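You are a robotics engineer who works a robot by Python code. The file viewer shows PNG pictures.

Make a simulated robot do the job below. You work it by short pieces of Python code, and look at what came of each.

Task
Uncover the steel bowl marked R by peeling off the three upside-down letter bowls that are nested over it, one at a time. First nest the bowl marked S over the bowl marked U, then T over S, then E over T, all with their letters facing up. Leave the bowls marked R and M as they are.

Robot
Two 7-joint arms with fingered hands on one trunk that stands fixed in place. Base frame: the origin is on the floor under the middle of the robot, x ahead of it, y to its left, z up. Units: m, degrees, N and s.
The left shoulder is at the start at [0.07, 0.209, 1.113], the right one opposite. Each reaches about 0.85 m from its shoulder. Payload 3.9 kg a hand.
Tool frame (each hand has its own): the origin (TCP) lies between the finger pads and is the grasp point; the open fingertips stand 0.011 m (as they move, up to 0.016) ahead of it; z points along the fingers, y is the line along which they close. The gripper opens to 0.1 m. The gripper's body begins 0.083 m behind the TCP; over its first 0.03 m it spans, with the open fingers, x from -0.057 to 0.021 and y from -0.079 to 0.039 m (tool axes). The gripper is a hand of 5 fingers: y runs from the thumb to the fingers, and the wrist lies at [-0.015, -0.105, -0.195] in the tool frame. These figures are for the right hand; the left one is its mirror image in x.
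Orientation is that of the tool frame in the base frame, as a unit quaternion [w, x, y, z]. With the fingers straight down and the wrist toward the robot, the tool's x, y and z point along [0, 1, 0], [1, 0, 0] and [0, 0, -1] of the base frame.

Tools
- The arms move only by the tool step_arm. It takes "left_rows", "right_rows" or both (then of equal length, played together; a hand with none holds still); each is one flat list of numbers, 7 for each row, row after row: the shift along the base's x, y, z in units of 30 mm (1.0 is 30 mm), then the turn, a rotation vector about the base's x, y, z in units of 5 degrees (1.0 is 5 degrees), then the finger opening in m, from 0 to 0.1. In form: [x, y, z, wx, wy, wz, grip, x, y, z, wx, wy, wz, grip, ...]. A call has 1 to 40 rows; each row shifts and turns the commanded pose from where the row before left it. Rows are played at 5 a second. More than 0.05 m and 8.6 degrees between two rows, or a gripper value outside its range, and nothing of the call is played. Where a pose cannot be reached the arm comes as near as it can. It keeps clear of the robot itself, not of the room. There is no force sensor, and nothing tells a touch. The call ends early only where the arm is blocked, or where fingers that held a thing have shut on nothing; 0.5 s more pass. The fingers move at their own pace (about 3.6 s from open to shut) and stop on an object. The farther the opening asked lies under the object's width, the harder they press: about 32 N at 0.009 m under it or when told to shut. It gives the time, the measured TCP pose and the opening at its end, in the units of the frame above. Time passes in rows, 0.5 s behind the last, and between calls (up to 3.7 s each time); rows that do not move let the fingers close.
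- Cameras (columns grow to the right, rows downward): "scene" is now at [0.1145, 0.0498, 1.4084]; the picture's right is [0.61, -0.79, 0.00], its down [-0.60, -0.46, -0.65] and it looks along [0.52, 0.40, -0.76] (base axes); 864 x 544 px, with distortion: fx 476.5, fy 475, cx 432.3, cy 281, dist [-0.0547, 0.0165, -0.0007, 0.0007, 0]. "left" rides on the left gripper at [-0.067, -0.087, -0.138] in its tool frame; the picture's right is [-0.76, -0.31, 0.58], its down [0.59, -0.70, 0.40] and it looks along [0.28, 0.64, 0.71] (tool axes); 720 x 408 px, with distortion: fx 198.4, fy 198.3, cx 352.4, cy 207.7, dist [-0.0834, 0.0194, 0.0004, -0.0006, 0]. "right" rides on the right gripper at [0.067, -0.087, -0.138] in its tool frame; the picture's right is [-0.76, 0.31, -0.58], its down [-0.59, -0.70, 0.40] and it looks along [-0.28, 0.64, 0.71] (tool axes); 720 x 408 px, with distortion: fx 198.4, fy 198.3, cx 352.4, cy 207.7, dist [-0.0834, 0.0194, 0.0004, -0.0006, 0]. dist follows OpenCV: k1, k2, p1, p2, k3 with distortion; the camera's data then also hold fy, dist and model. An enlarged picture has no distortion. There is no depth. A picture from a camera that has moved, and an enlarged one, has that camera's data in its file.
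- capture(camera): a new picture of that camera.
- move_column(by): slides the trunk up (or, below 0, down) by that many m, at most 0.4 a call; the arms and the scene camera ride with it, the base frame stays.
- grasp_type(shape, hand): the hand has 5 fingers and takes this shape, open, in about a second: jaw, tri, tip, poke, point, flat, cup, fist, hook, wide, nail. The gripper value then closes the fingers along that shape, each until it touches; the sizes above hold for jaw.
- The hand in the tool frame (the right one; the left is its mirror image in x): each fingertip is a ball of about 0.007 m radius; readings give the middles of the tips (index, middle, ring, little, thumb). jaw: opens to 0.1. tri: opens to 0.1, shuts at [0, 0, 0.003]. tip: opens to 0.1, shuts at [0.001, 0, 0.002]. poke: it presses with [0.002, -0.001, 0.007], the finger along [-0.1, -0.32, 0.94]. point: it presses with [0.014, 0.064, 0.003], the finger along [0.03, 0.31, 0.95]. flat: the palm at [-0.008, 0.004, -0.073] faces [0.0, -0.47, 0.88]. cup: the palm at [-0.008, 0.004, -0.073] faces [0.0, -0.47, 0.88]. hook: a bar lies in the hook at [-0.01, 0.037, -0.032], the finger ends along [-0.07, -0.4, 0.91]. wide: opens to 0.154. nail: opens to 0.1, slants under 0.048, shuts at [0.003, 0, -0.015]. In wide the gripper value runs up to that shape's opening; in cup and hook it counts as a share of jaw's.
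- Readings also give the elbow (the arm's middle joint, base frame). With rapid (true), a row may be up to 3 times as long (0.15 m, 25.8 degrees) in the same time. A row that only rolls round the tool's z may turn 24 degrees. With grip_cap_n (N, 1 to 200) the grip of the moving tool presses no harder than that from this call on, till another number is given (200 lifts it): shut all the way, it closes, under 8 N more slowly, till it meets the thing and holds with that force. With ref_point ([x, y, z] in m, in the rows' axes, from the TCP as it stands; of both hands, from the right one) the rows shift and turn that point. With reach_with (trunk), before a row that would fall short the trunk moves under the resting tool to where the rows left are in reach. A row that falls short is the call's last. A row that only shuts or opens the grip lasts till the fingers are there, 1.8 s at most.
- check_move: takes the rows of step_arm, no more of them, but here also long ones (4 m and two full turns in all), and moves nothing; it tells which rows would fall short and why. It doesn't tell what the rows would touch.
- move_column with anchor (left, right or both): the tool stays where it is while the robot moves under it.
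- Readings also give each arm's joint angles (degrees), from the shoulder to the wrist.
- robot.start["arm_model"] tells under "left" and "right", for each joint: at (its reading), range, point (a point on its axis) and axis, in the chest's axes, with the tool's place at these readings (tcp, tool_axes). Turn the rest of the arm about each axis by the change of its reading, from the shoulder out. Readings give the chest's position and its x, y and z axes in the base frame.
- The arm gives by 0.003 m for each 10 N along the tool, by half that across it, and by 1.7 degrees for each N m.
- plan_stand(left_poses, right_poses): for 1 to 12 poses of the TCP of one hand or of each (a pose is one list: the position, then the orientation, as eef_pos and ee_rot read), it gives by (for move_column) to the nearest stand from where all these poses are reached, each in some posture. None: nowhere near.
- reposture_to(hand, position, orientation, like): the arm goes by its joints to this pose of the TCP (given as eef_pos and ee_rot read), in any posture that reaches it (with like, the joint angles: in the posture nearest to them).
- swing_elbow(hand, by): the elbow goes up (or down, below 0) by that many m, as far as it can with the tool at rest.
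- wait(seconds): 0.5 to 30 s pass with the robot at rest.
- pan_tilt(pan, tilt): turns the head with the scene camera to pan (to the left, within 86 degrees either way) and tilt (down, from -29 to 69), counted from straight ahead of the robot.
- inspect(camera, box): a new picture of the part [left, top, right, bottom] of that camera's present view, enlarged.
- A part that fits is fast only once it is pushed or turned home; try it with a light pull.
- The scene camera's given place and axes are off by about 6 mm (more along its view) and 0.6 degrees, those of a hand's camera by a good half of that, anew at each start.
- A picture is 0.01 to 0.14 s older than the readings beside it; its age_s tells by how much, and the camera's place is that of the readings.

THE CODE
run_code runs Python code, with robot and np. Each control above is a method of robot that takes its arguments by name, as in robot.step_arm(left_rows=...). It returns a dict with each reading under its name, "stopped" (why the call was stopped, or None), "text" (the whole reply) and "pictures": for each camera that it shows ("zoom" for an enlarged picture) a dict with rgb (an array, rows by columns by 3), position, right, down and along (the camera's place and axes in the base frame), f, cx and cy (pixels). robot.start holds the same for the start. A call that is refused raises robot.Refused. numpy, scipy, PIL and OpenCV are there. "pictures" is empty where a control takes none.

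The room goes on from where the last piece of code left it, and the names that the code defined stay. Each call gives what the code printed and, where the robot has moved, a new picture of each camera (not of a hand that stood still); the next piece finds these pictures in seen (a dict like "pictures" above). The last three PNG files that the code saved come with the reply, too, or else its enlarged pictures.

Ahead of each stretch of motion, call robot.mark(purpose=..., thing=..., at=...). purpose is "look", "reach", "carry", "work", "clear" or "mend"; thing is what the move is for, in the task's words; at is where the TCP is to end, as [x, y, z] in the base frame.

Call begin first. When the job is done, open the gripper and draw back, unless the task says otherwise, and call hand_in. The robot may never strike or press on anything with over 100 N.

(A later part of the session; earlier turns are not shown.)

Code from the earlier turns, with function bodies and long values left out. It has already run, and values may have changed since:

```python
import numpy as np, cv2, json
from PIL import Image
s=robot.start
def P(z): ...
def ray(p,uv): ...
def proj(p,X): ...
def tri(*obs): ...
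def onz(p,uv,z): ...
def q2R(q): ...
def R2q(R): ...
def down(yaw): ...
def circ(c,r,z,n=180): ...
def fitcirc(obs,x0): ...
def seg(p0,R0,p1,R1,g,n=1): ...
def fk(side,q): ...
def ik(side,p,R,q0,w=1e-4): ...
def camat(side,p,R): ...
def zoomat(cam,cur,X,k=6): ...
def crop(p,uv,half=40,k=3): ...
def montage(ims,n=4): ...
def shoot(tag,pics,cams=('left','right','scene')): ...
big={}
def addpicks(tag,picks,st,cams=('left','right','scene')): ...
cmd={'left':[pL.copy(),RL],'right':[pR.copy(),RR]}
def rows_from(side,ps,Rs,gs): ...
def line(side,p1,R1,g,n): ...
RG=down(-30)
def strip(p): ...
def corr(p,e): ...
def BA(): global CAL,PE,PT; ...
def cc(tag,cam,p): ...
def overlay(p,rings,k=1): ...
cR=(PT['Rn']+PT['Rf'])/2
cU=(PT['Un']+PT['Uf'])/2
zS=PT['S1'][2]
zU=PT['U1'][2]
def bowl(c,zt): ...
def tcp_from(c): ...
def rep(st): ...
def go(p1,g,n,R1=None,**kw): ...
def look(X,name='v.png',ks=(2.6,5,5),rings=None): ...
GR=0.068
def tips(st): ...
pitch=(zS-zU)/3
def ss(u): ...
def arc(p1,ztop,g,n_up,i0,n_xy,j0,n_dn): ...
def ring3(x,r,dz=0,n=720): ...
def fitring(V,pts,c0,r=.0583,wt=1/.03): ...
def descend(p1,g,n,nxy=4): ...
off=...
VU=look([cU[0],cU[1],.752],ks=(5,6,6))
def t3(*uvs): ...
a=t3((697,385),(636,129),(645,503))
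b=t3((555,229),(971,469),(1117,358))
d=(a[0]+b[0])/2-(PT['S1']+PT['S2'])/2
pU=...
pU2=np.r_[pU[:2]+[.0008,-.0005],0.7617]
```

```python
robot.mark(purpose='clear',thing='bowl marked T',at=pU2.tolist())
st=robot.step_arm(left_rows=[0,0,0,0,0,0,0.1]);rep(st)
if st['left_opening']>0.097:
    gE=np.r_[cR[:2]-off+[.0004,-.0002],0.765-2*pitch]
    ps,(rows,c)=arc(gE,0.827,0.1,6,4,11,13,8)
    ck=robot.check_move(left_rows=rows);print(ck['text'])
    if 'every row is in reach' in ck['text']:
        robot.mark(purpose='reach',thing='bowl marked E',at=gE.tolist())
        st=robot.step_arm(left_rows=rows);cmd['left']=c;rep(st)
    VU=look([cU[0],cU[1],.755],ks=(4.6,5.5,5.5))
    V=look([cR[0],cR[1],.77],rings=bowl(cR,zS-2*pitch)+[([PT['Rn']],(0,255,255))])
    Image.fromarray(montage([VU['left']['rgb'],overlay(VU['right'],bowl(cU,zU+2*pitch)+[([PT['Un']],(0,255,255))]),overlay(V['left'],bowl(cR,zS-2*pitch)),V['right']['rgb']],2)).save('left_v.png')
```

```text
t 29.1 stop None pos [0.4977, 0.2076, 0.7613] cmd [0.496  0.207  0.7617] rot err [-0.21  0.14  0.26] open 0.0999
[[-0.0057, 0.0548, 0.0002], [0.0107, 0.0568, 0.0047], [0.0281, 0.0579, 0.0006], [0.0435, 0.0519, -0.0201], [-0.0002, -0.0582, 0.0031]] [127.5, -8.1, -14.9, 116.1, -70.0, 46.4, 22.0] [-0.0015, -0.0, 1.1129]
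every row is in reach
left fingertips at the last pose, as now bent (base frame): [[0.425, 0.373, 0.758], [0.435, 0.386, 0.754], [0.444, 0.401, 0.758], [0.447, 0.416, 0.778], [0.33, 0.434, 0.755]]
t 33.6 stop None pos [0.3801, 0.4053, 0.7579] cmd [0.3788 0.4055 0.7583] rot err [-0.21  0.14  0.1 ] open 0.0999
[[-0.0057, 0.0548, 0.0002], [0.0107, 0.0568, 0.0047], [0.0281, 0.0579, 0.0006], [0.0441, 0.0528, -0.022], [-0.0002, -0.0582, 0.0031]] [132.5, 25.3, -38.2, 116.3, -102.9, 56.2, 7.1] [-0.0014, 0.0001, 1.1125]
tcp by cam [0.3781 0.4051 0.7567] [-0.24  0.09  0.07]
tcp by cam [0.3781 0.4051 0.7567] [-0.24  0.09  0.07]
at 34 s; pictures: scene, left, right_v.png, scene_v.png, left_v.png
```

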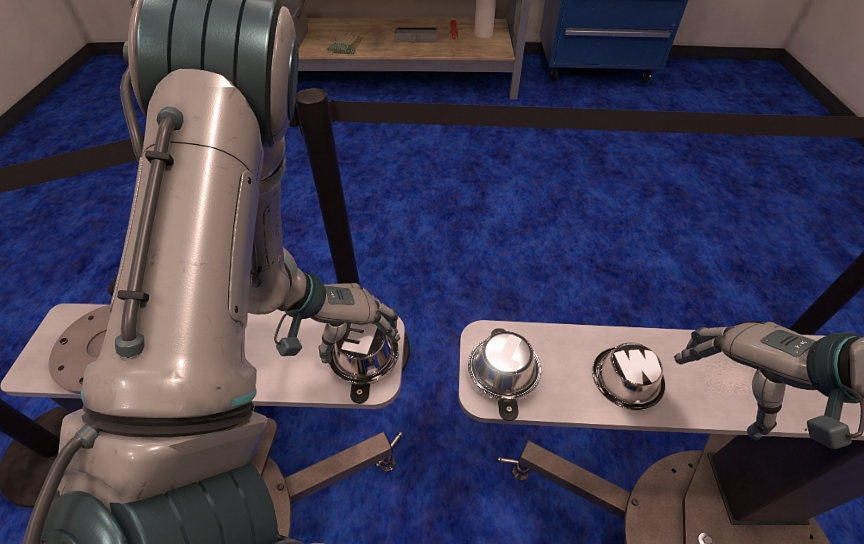

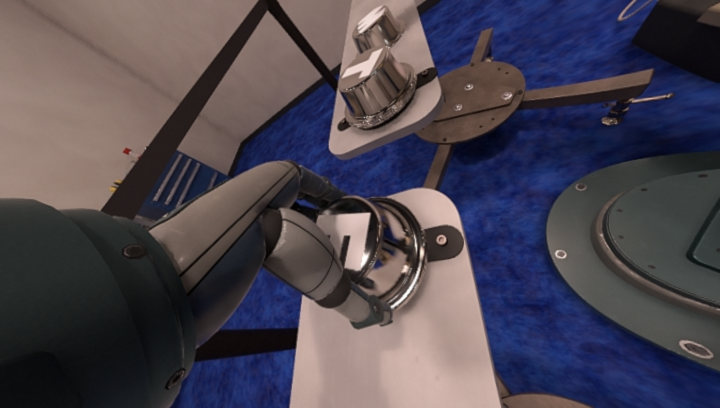

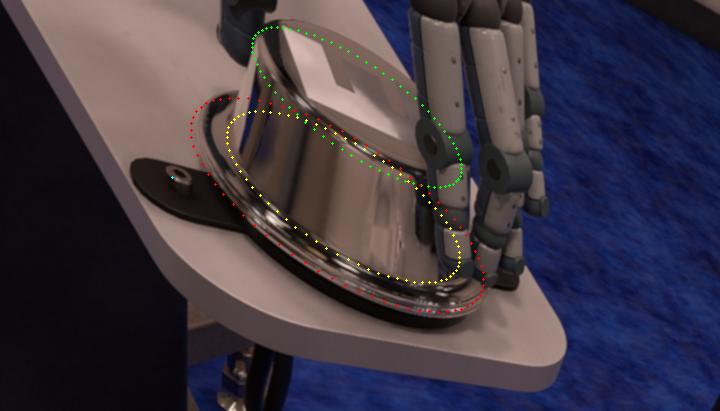

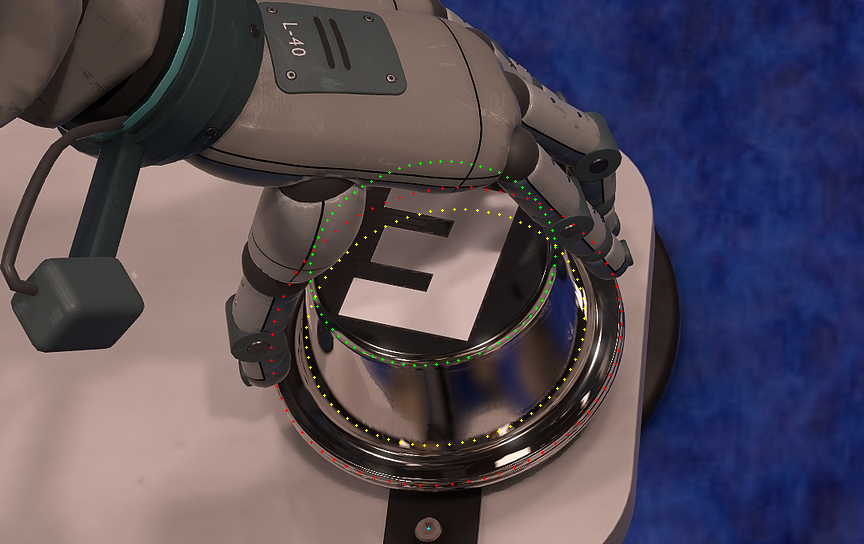

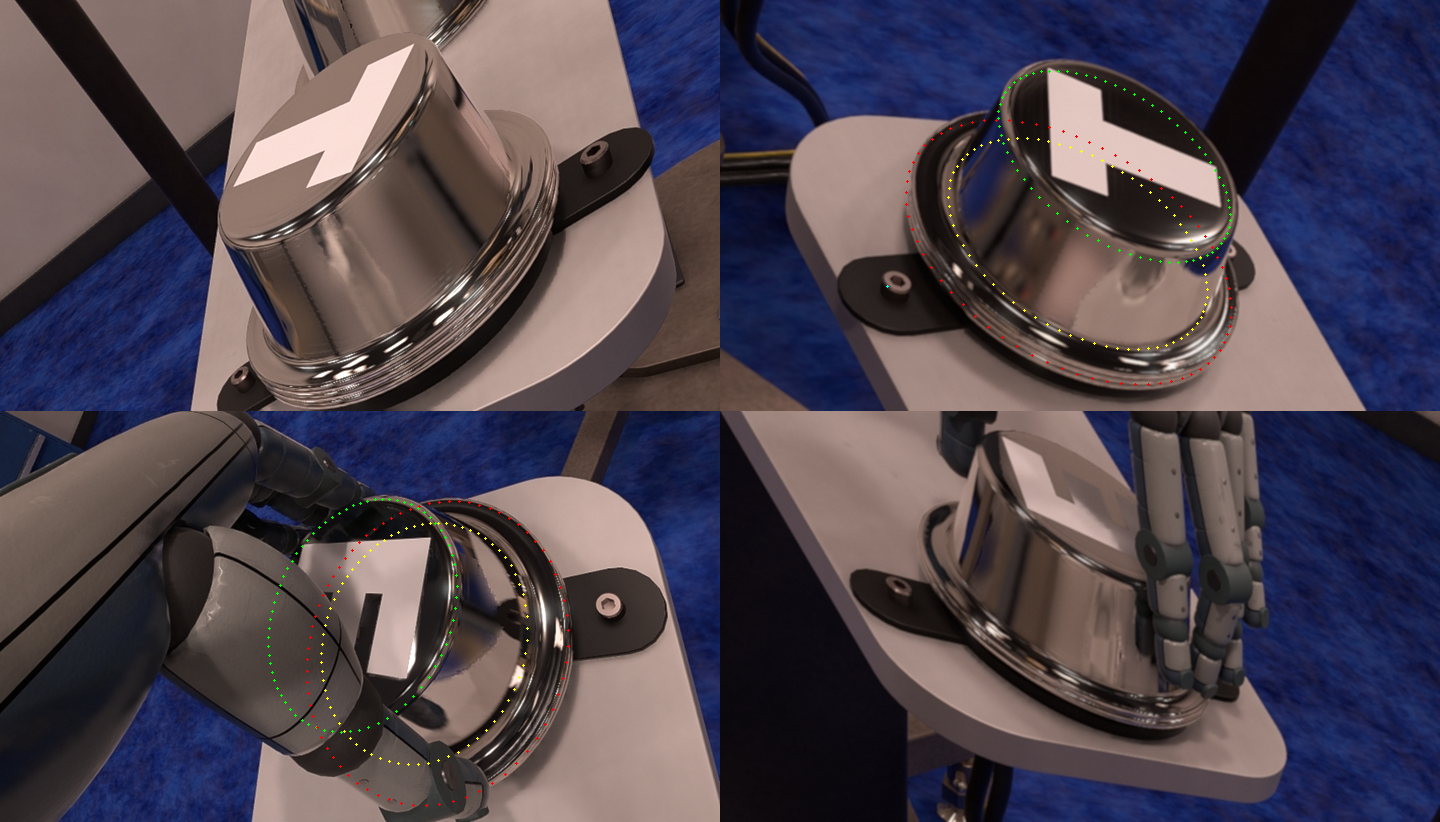

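```python
robot.mark(purpose='reach',thing='bowl marked E',at=gE.tolist())
st=robot.step_arm(left_rows=[0,0,0,0,0,0,GR],grip_cap_n=12);rep(st)
if 0.08<st['left_opening']<0.093:
    robot.mark(purpose='carry',thing='bowl marked E',at=[0.496,0.207,0.7652])
    st=go(gE+[0,0,.025],GR,5)
V=look([cR[0],cR[1],.77],rings=bowl(cR,zS-2*pitch+.025)+[([PT['Rn']],(0,255,255))])
```

```text
t 34.7 stop None pos [0.3805, 0.4062, 0.7581] cmd [0.3788 0.4055 0.7583] rot err [-0.17  0.3   0.26] open 0.0876
[[-0.006, 0.0491, 0.0018], [0.0106, 0.0489, 0.0043], [0.0279, 0.0453, 0.0006], [0.0423, 0.0448, -0.0172], [0.0005, -0.0505, 0.0034]] [132.6, 25.1, -38.3, 116.4, -102.8, 56.1, 7.3] [-0.0017, -0.0002, 1.1126]
t 36.1 stop None pos [0.3782, 0.4054, 0.7818] cmd [0.3788 0.4055 0.7833] rot err [-0.31  0.08  0.26] open 0.0876
[[-0.006, 0.0491, 0.0018], [0.0106, 0.0489, 0.0043], [0.0281, 0.0453, 0.0004], [0.0435, 0.0443, -0.0167], [-0.0004, -0.0504, 0.0042]] [136.1, 21.9, -40.9, 118.7, -105.4, 57.6, 9.7] [-0.0014, 0.0001, 1.1125]
tcp by cam [0.3771 0.4053 0.7818] [-0.13  0.14  0.17]
at 36 s; pictures: scene, left, left_v.png, right_v.png, scene_v.png
```

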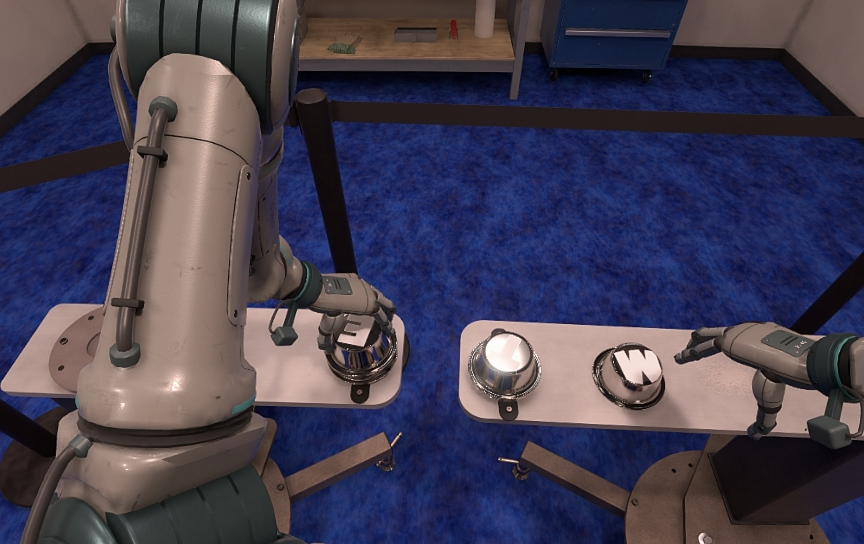

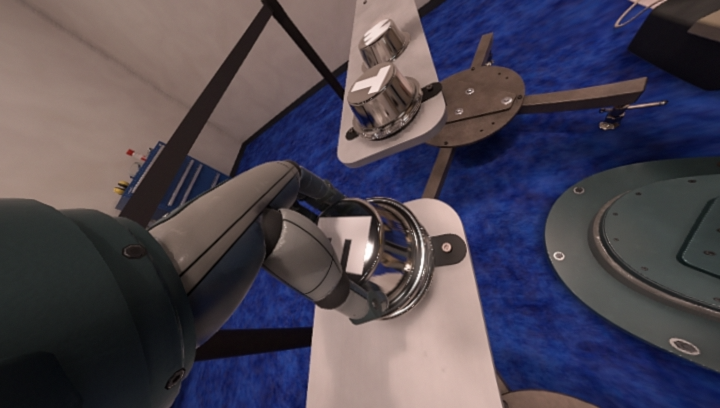

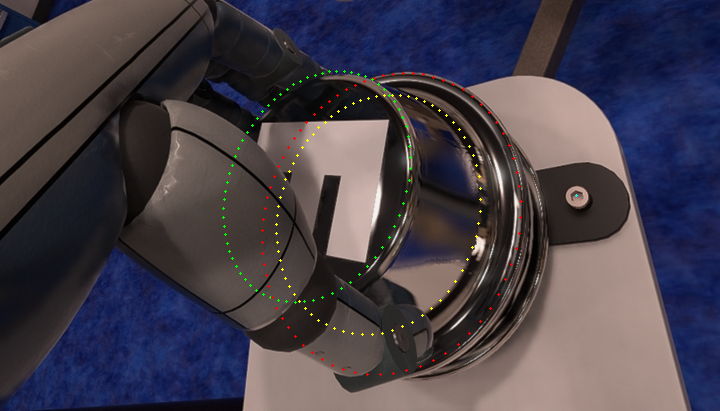

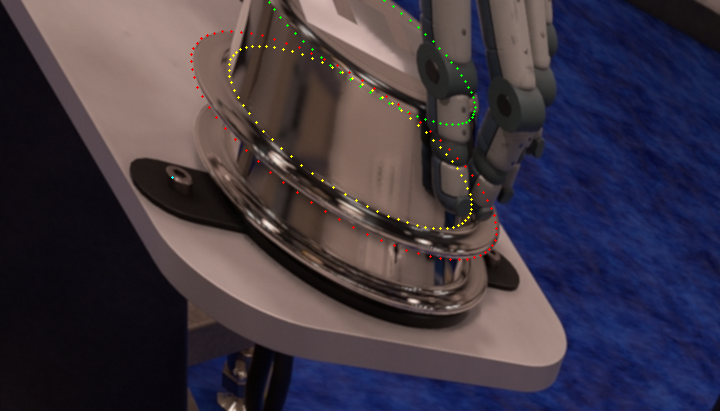

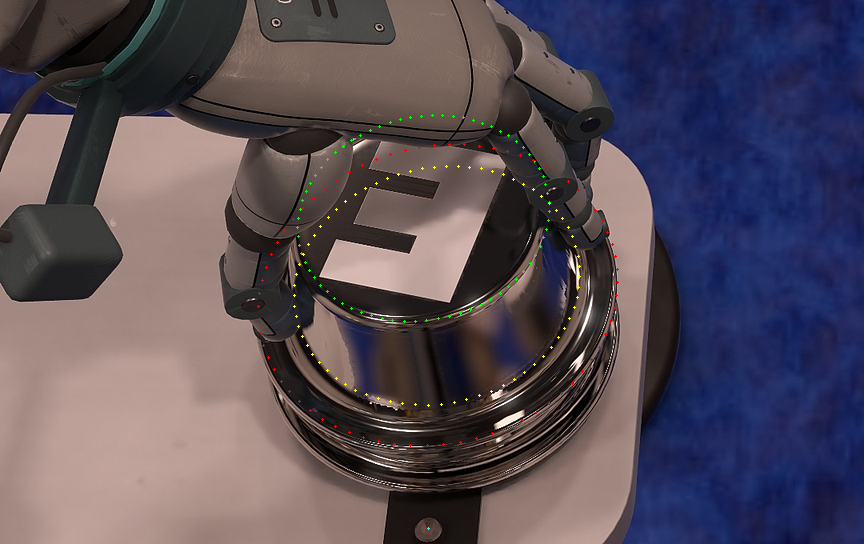

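```python
pU=np.array([.4975,.2065,0.817])
ps,(rows,c)=arc(pU,0.838,GR,6,4,12,13,5)
ck=robot.check_move(left_rows=rows);print(ck['text'])
if 'every row is in reach' in ck['text']:
    robot.mark(purpose='carry',thing='bowl marked E',at=[.4975,.2065,0.7652])
    st=robot.step_arm(left_rows=rows);cmd['left']=c;rep(st)
    V=look([cU[0],cU[1],.787],ks=(2.6,4.3,4.6),rings=bowl(cU,zS+.817-.765)+[([PT['Un']],(0,255,255))])
```

```text
every row is in reach
left fingertips at the last pose, as now bent (base frame): [[0.538, 0.177, 0.815], [0.547, 0.191, 0.813], [0.552, 0.208, 0.815], [0.558, 0.222, 0.833], [0.455, 0.231, 0.812]]
t 40.2 stop None pos [0.4994, 0.2061, 0.8168] cmd [0.4975 0.2065 0.817 ] rot err [-0.31  0.08  0.16] open 0.081
[[-0.0057, 0.0498, 0.0013], [0.0113, 0.0501, 0.0037], [0.0281, 0.0453, 0.0004], [0.0435, 0.0443, -0.0167], [-0.0016, -0.0486, 0.0043]] [137.4, -10.3, -15.6, 120.0, -78.7, 45.0, 32.2] [-0.0015, -0.0, 1.1131]
tcp by cam [0.4975 0.2041 0.8152] [-0.13  0.19  0.19]
at 40 s; pictures: scene, left, left_v.png, right_v.png, scene_v.png
```

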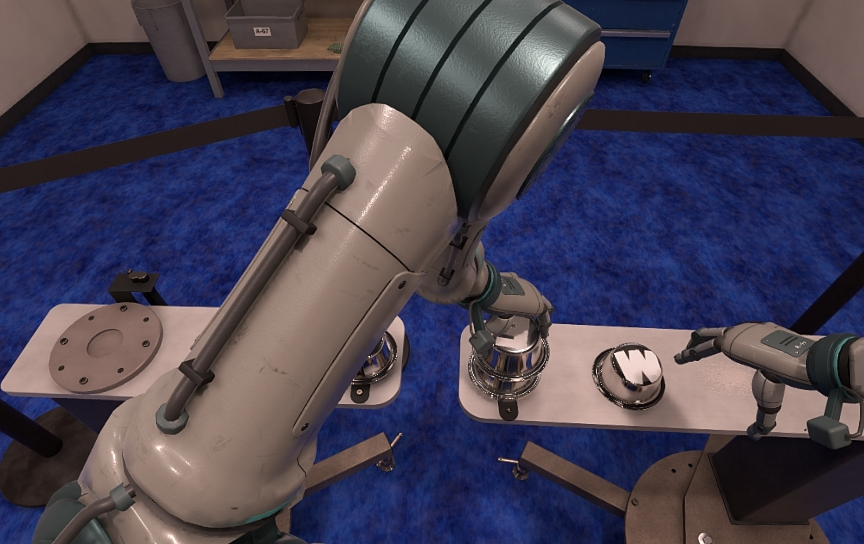

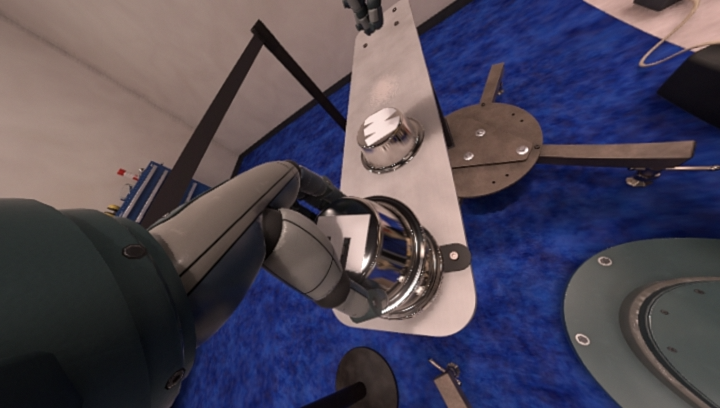

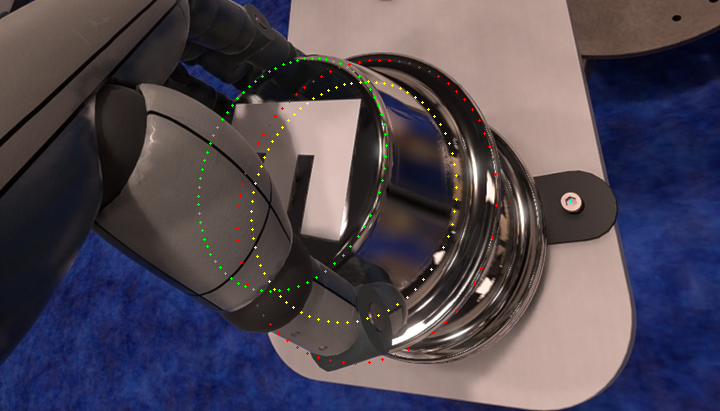

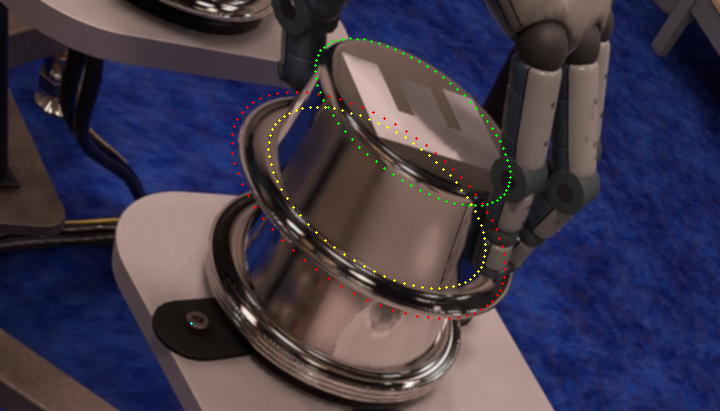

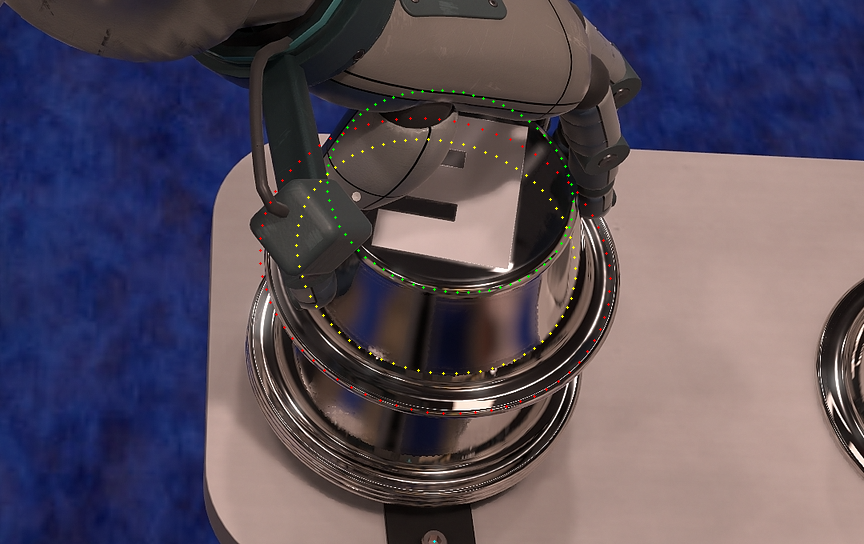

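```python
pU3=np.r_[pU[:2]+[-.0013,.0017],0.7655]
robot.mark(purpose='carry',thing='bowl marked E',at=pU3.tolist())
st=descend(pU3,GR,9)
V=look([cU[0],cU[1],.762],ks=(2.6,5.5,5.5),rings=bowl(cU,zU+3*pitch)+[([PT['Un']],(0,255,255))])
```

```text
t 42.3 stop None pos [0.4981, 0.209, 0.7671] cmd [0.4962 0.2082 0.7655] rot err [-0.17  0.3   0.16] open 0.086
[[-0.0065, 0.0491, 0.002], [0.0112, 0.0488, 0.0044], [0.0281, 0.0453, 0.0004], [0.0435, 0.0443, -0.0167], [0.0004, -0.0499, 0.003]] [128.0, -9.0, -15.7, 116.2, -71.3, 47.0, 23.6] [-0.0, -0.0001, 1.1133]
tcp by cam [0.4967 0.2086 0.7671] [-0.06  0.21  0.13]
at 42 s; pictures: scene, left, left_v.png, right_v.png, scene_v.png
```

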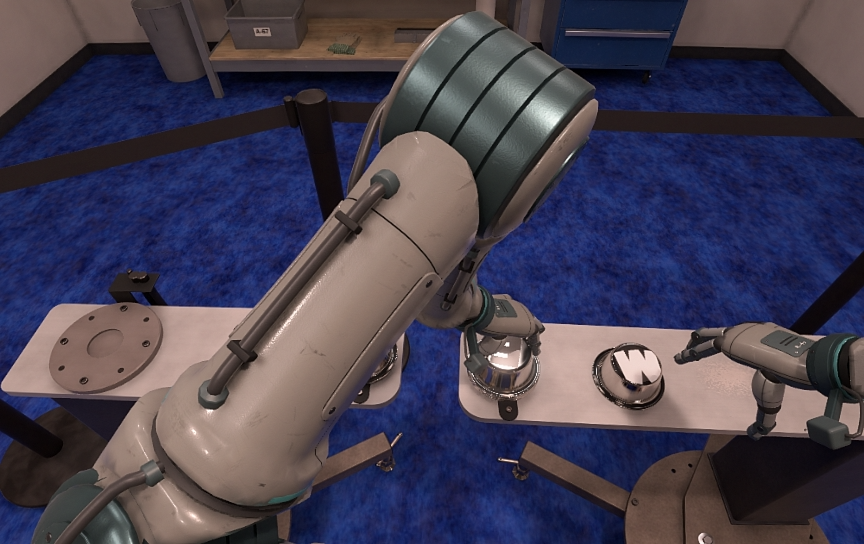

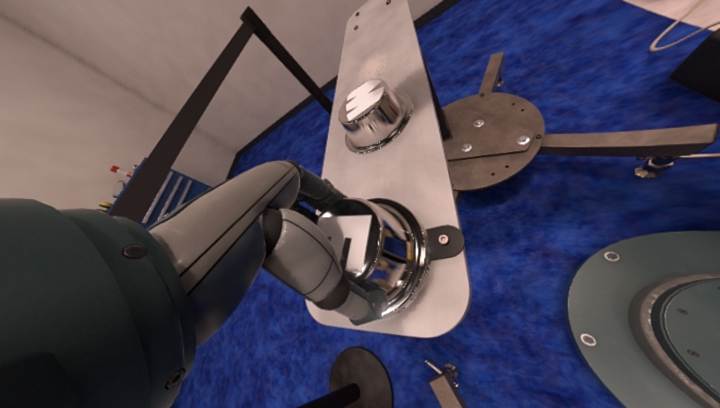

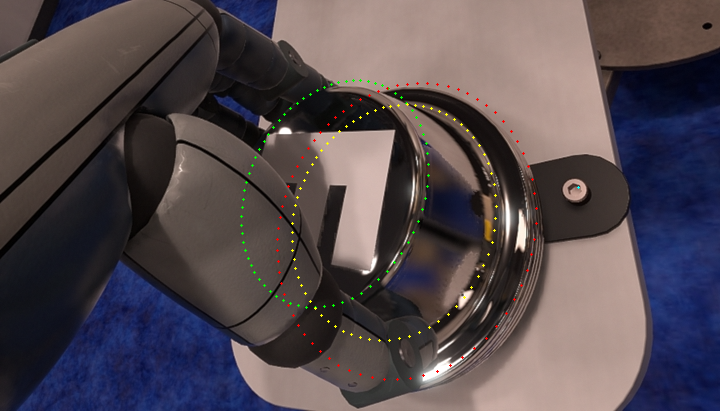

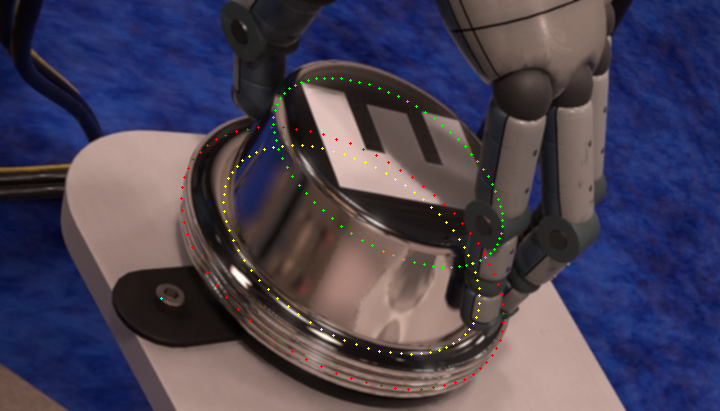

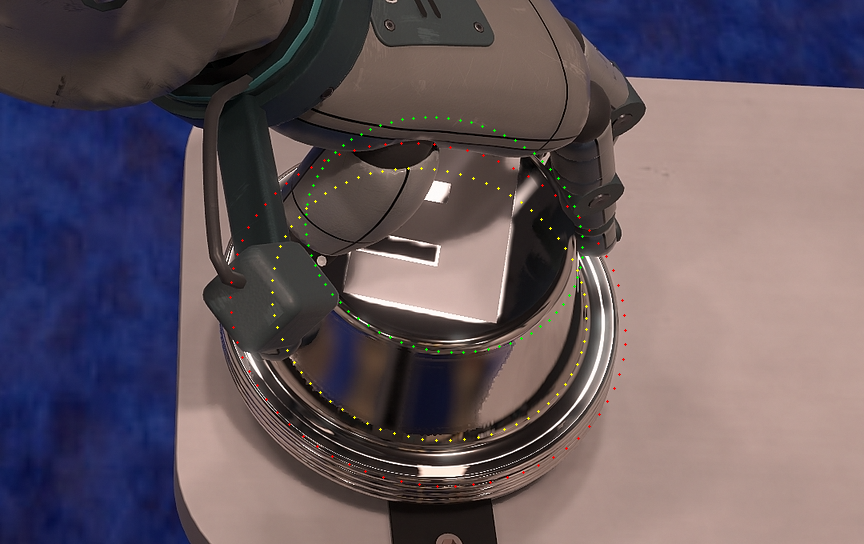

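```python
pU4=pU3+[.0008,-.0017,-.0012]
robot.mark(purpose='clear',thing='bowl marked E',at=[.455,.265,.89])
rows,c=rows_from('left',[pU4,pU4,pU4],[RG]*3,[GR,GR,0.1])
st=robot.step_arm(left_rows=rows);cmd['left']=c;rep(st)
if st['left_opening']>0.097:
    ps,(rows,c)=arc([.455,.265,.89],.89,0.1,10,4,6,4,6)
    st=robot.step_arm(left_rows=rows);cmd['left']=c;rep(st)
VR=look([cR[0],cR[1],.755],ks=(4,5,5))
VU=look([cU[0],cU[1],.758],ks=(3.5,6,6))
zM=zoomat('scene',s['pictures']['scene'],[.60,.03,.755],4.5)
Image.fromarray(montage([VU['left']['rgb'],VR['right']['rgb']],2)).save('left_v.png')
Image.fromarray(overlay(VU['right'],[([PT['Un']],(0,255,255))],2)).save('right_v.png')
Image.fromarray(montage([VU['scene']['rgb'],VR['scene']['rgb'],big['a','scene','M']['rgb'],zM['rgb']],2)).save('scene_v.png')
```

```text
t 43.8 stop None pos [0.4978, 0.2069, 0.7638] cmd [0.497  0.2065 0.7643] rot err [-0.21  0.14  0.26] open 0.0999
[[-0.0058, 0.0568, 0.0], [0.0102, 0.0562, 0.0041], [0.0281, 0.0572, 0.0014], [0.0445, 0.0529, -0.0206], [-0.001, -0.0585, 0.003]] [127.5, -9.1, -15.5, 116.0, -70.5, 47.2, 23.0] [0.0004, 0.0003, 1.1133]
t 46.3 stop None pos [0.4558, 0.2664, 0.888] cmd [0.455 0.265 0.89 ] rot err [-0.21  0.14  0.26] open 0.0998
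[[-0.0058, 0.0568, 0.0], [0.0102, 0.0562, 0.0041], [0.0282, 0.0579, -0.0001], [0.0435, 0.0532, -0.0213], [-0.0004, -0.0578, 0.0026]] [152.0, -5.9, -25.6, 128.5, -99.6, 49.6, 38.0] [0.0005, 0.0003, 1.1133]
tcp by cam [0.4547 0.2657 0.888 ] [-0.2   0.11  0.21]
tcp by cam [0.4547 0.2657 0.888 ] [-0.2   0.11  0.21]
at 46 s; pictures: scene, left, left_v.png, right_v.png, scene_v.png
```

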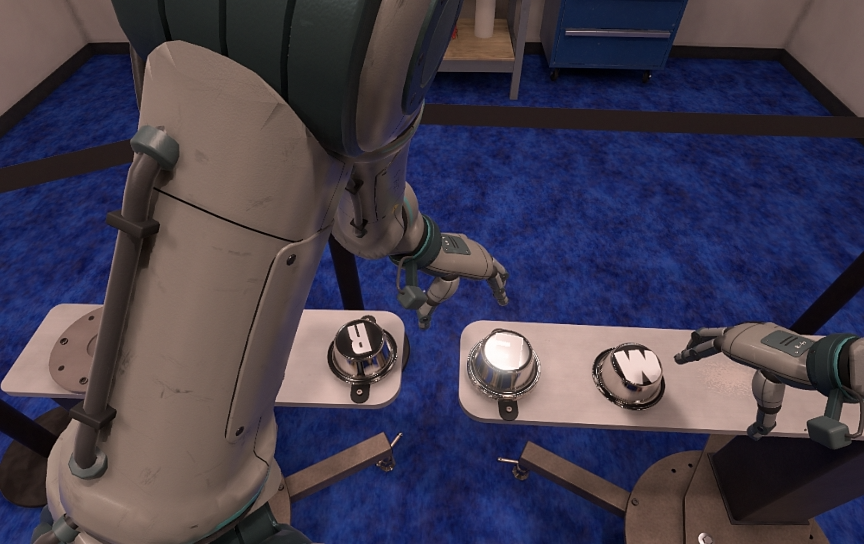

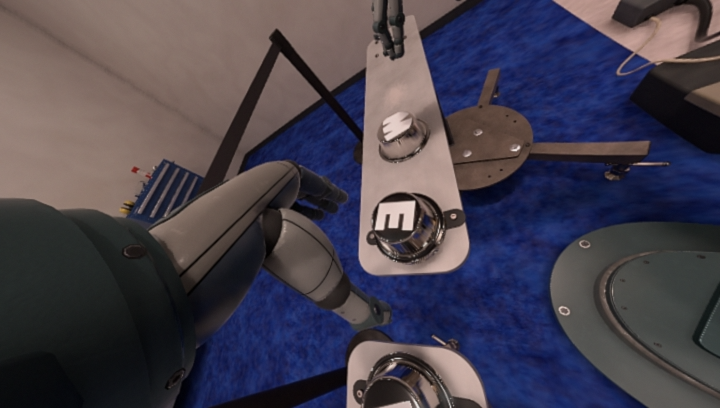

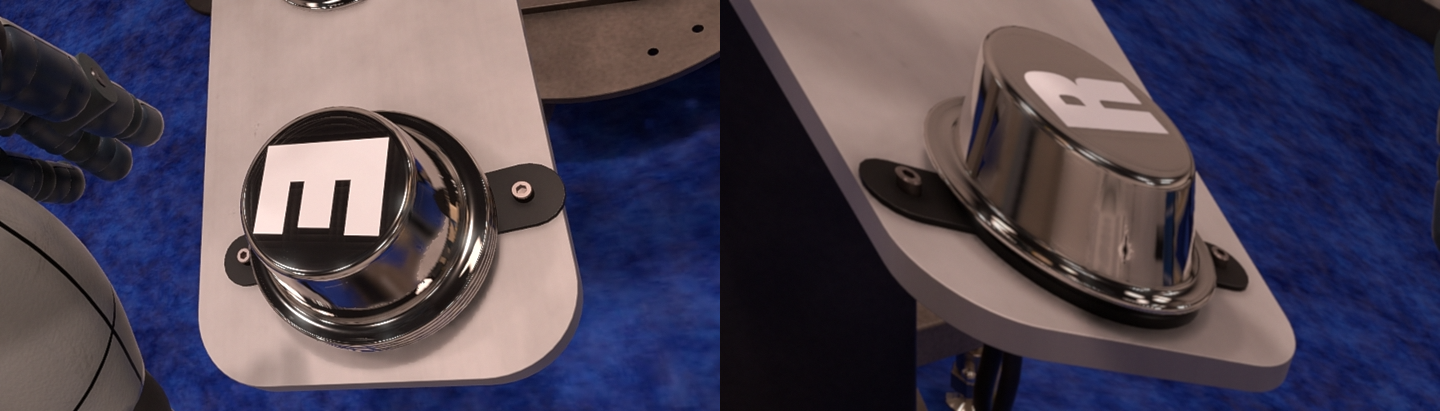

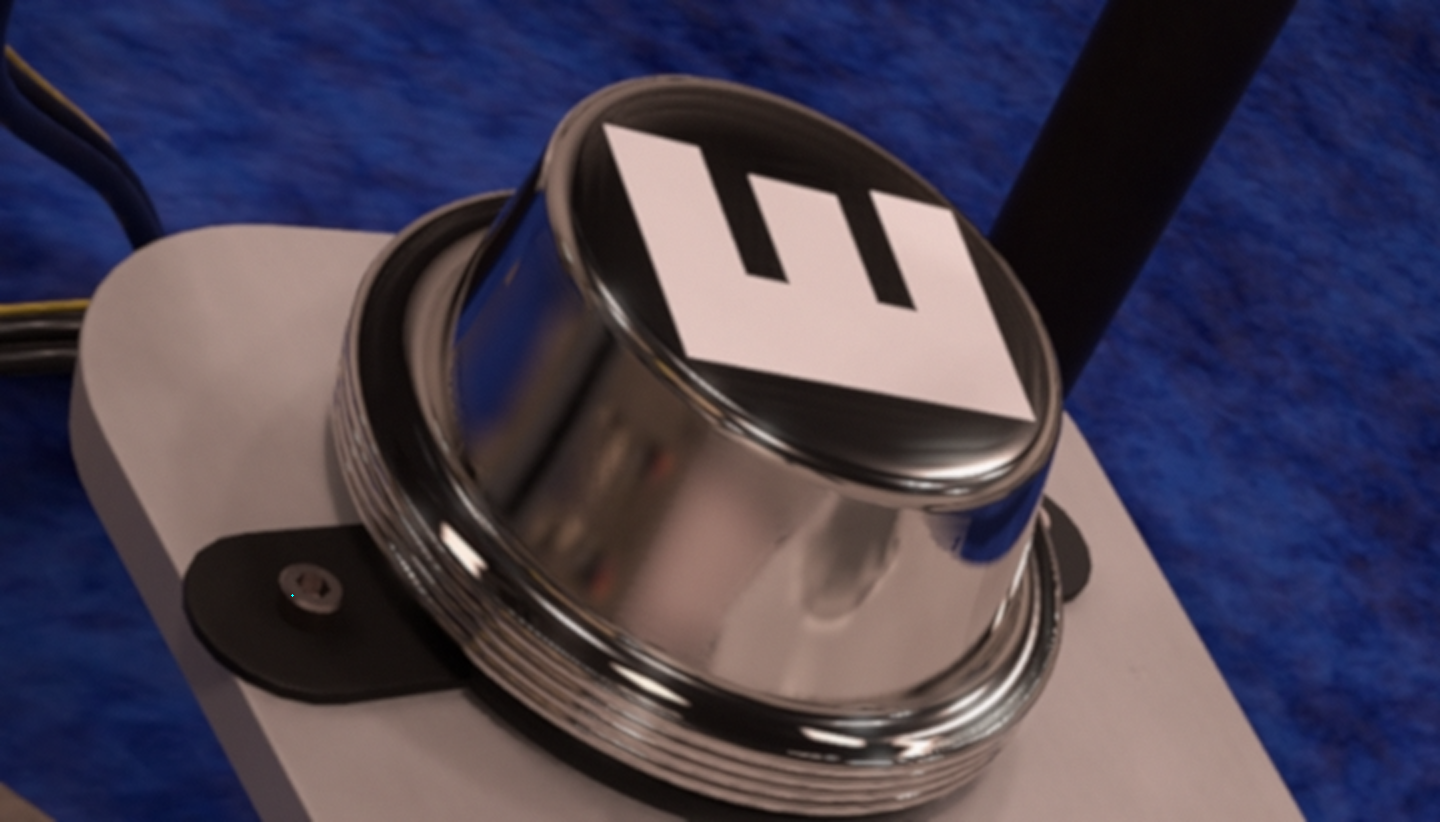

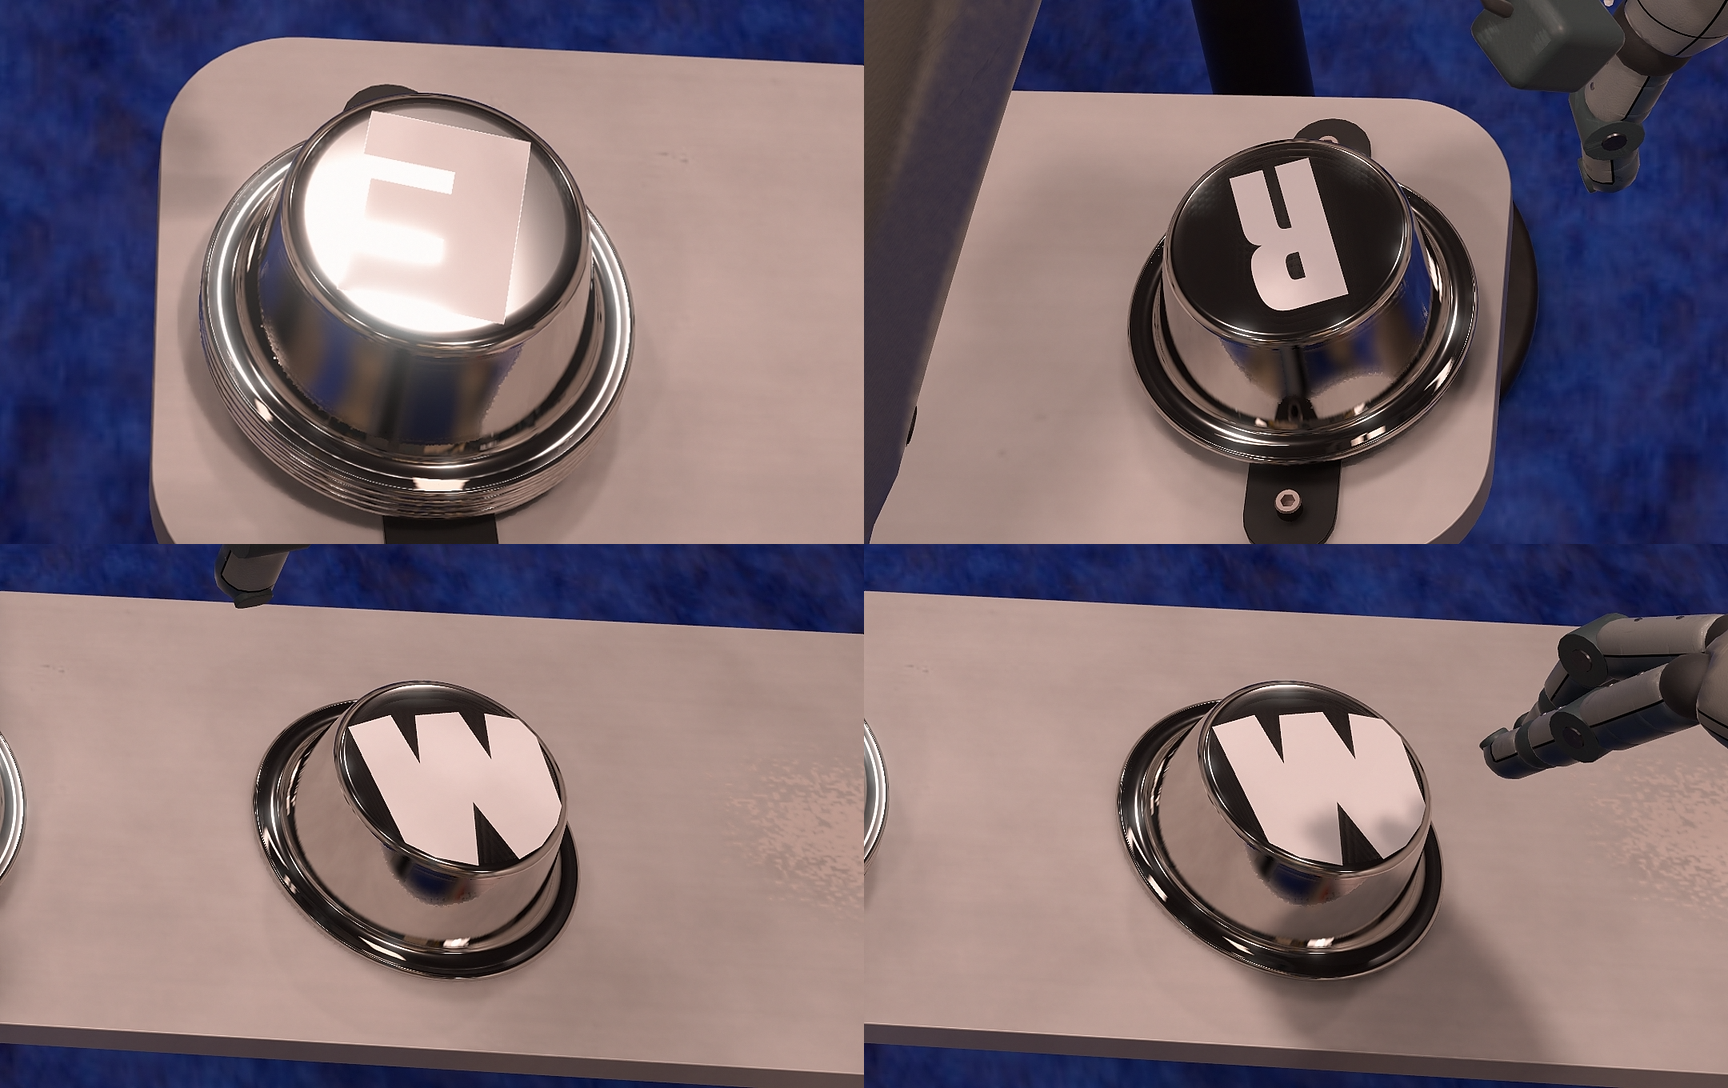

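```python
dr=proj(VU['right'],PT['Un'])[0]-(np.array([311,587])+.5)/2+.5
dl=proj(VU['left'],PT['Un'])[0]-np.array([521,189]);print(dr,dl)
Es=[]
for l,r_,sc in (((379,236),(604,124),(338,288)),((389,137),(688,356),(503,324)),((267,145),(1034,421),(531,143)),((253,234),(951,210),(372,111))):
    X,e=tri((VU['left'],np.array(l)+dl),(VU['right'],(np.array(r_)+.5)/2-.5+dr),(VU['scene'],sc));Es.append(X);print(X,e)
print('E centre',np.mean(Es,0),'U axis',cU[:2],'height of the first stack',zS)
```

```text
[-9.5497  4.0423] [ 3.0457 -0.5914]
[0.4641 0.2176 0.7872] [0.0005, 0.0002, 0.0004]
[0.4811 0.1789 0.7874] [0.0003, 0.0003, 0.0001]
[0.5326 0.2015 0.7876] [0.0003, 0.0003, 0.0001]
[0.5153 0.2405 0.7873] [0.0003, 0.0001, 0.0004]
E centre [0.4983 0.2096 0.7874] U axis [0.4996 0.2078] height of the first stack 0.7869676315633078
at 46 s; pictures: none, as the robot has not moved
```

Request:
hand_in()

```text
Handed in.
```

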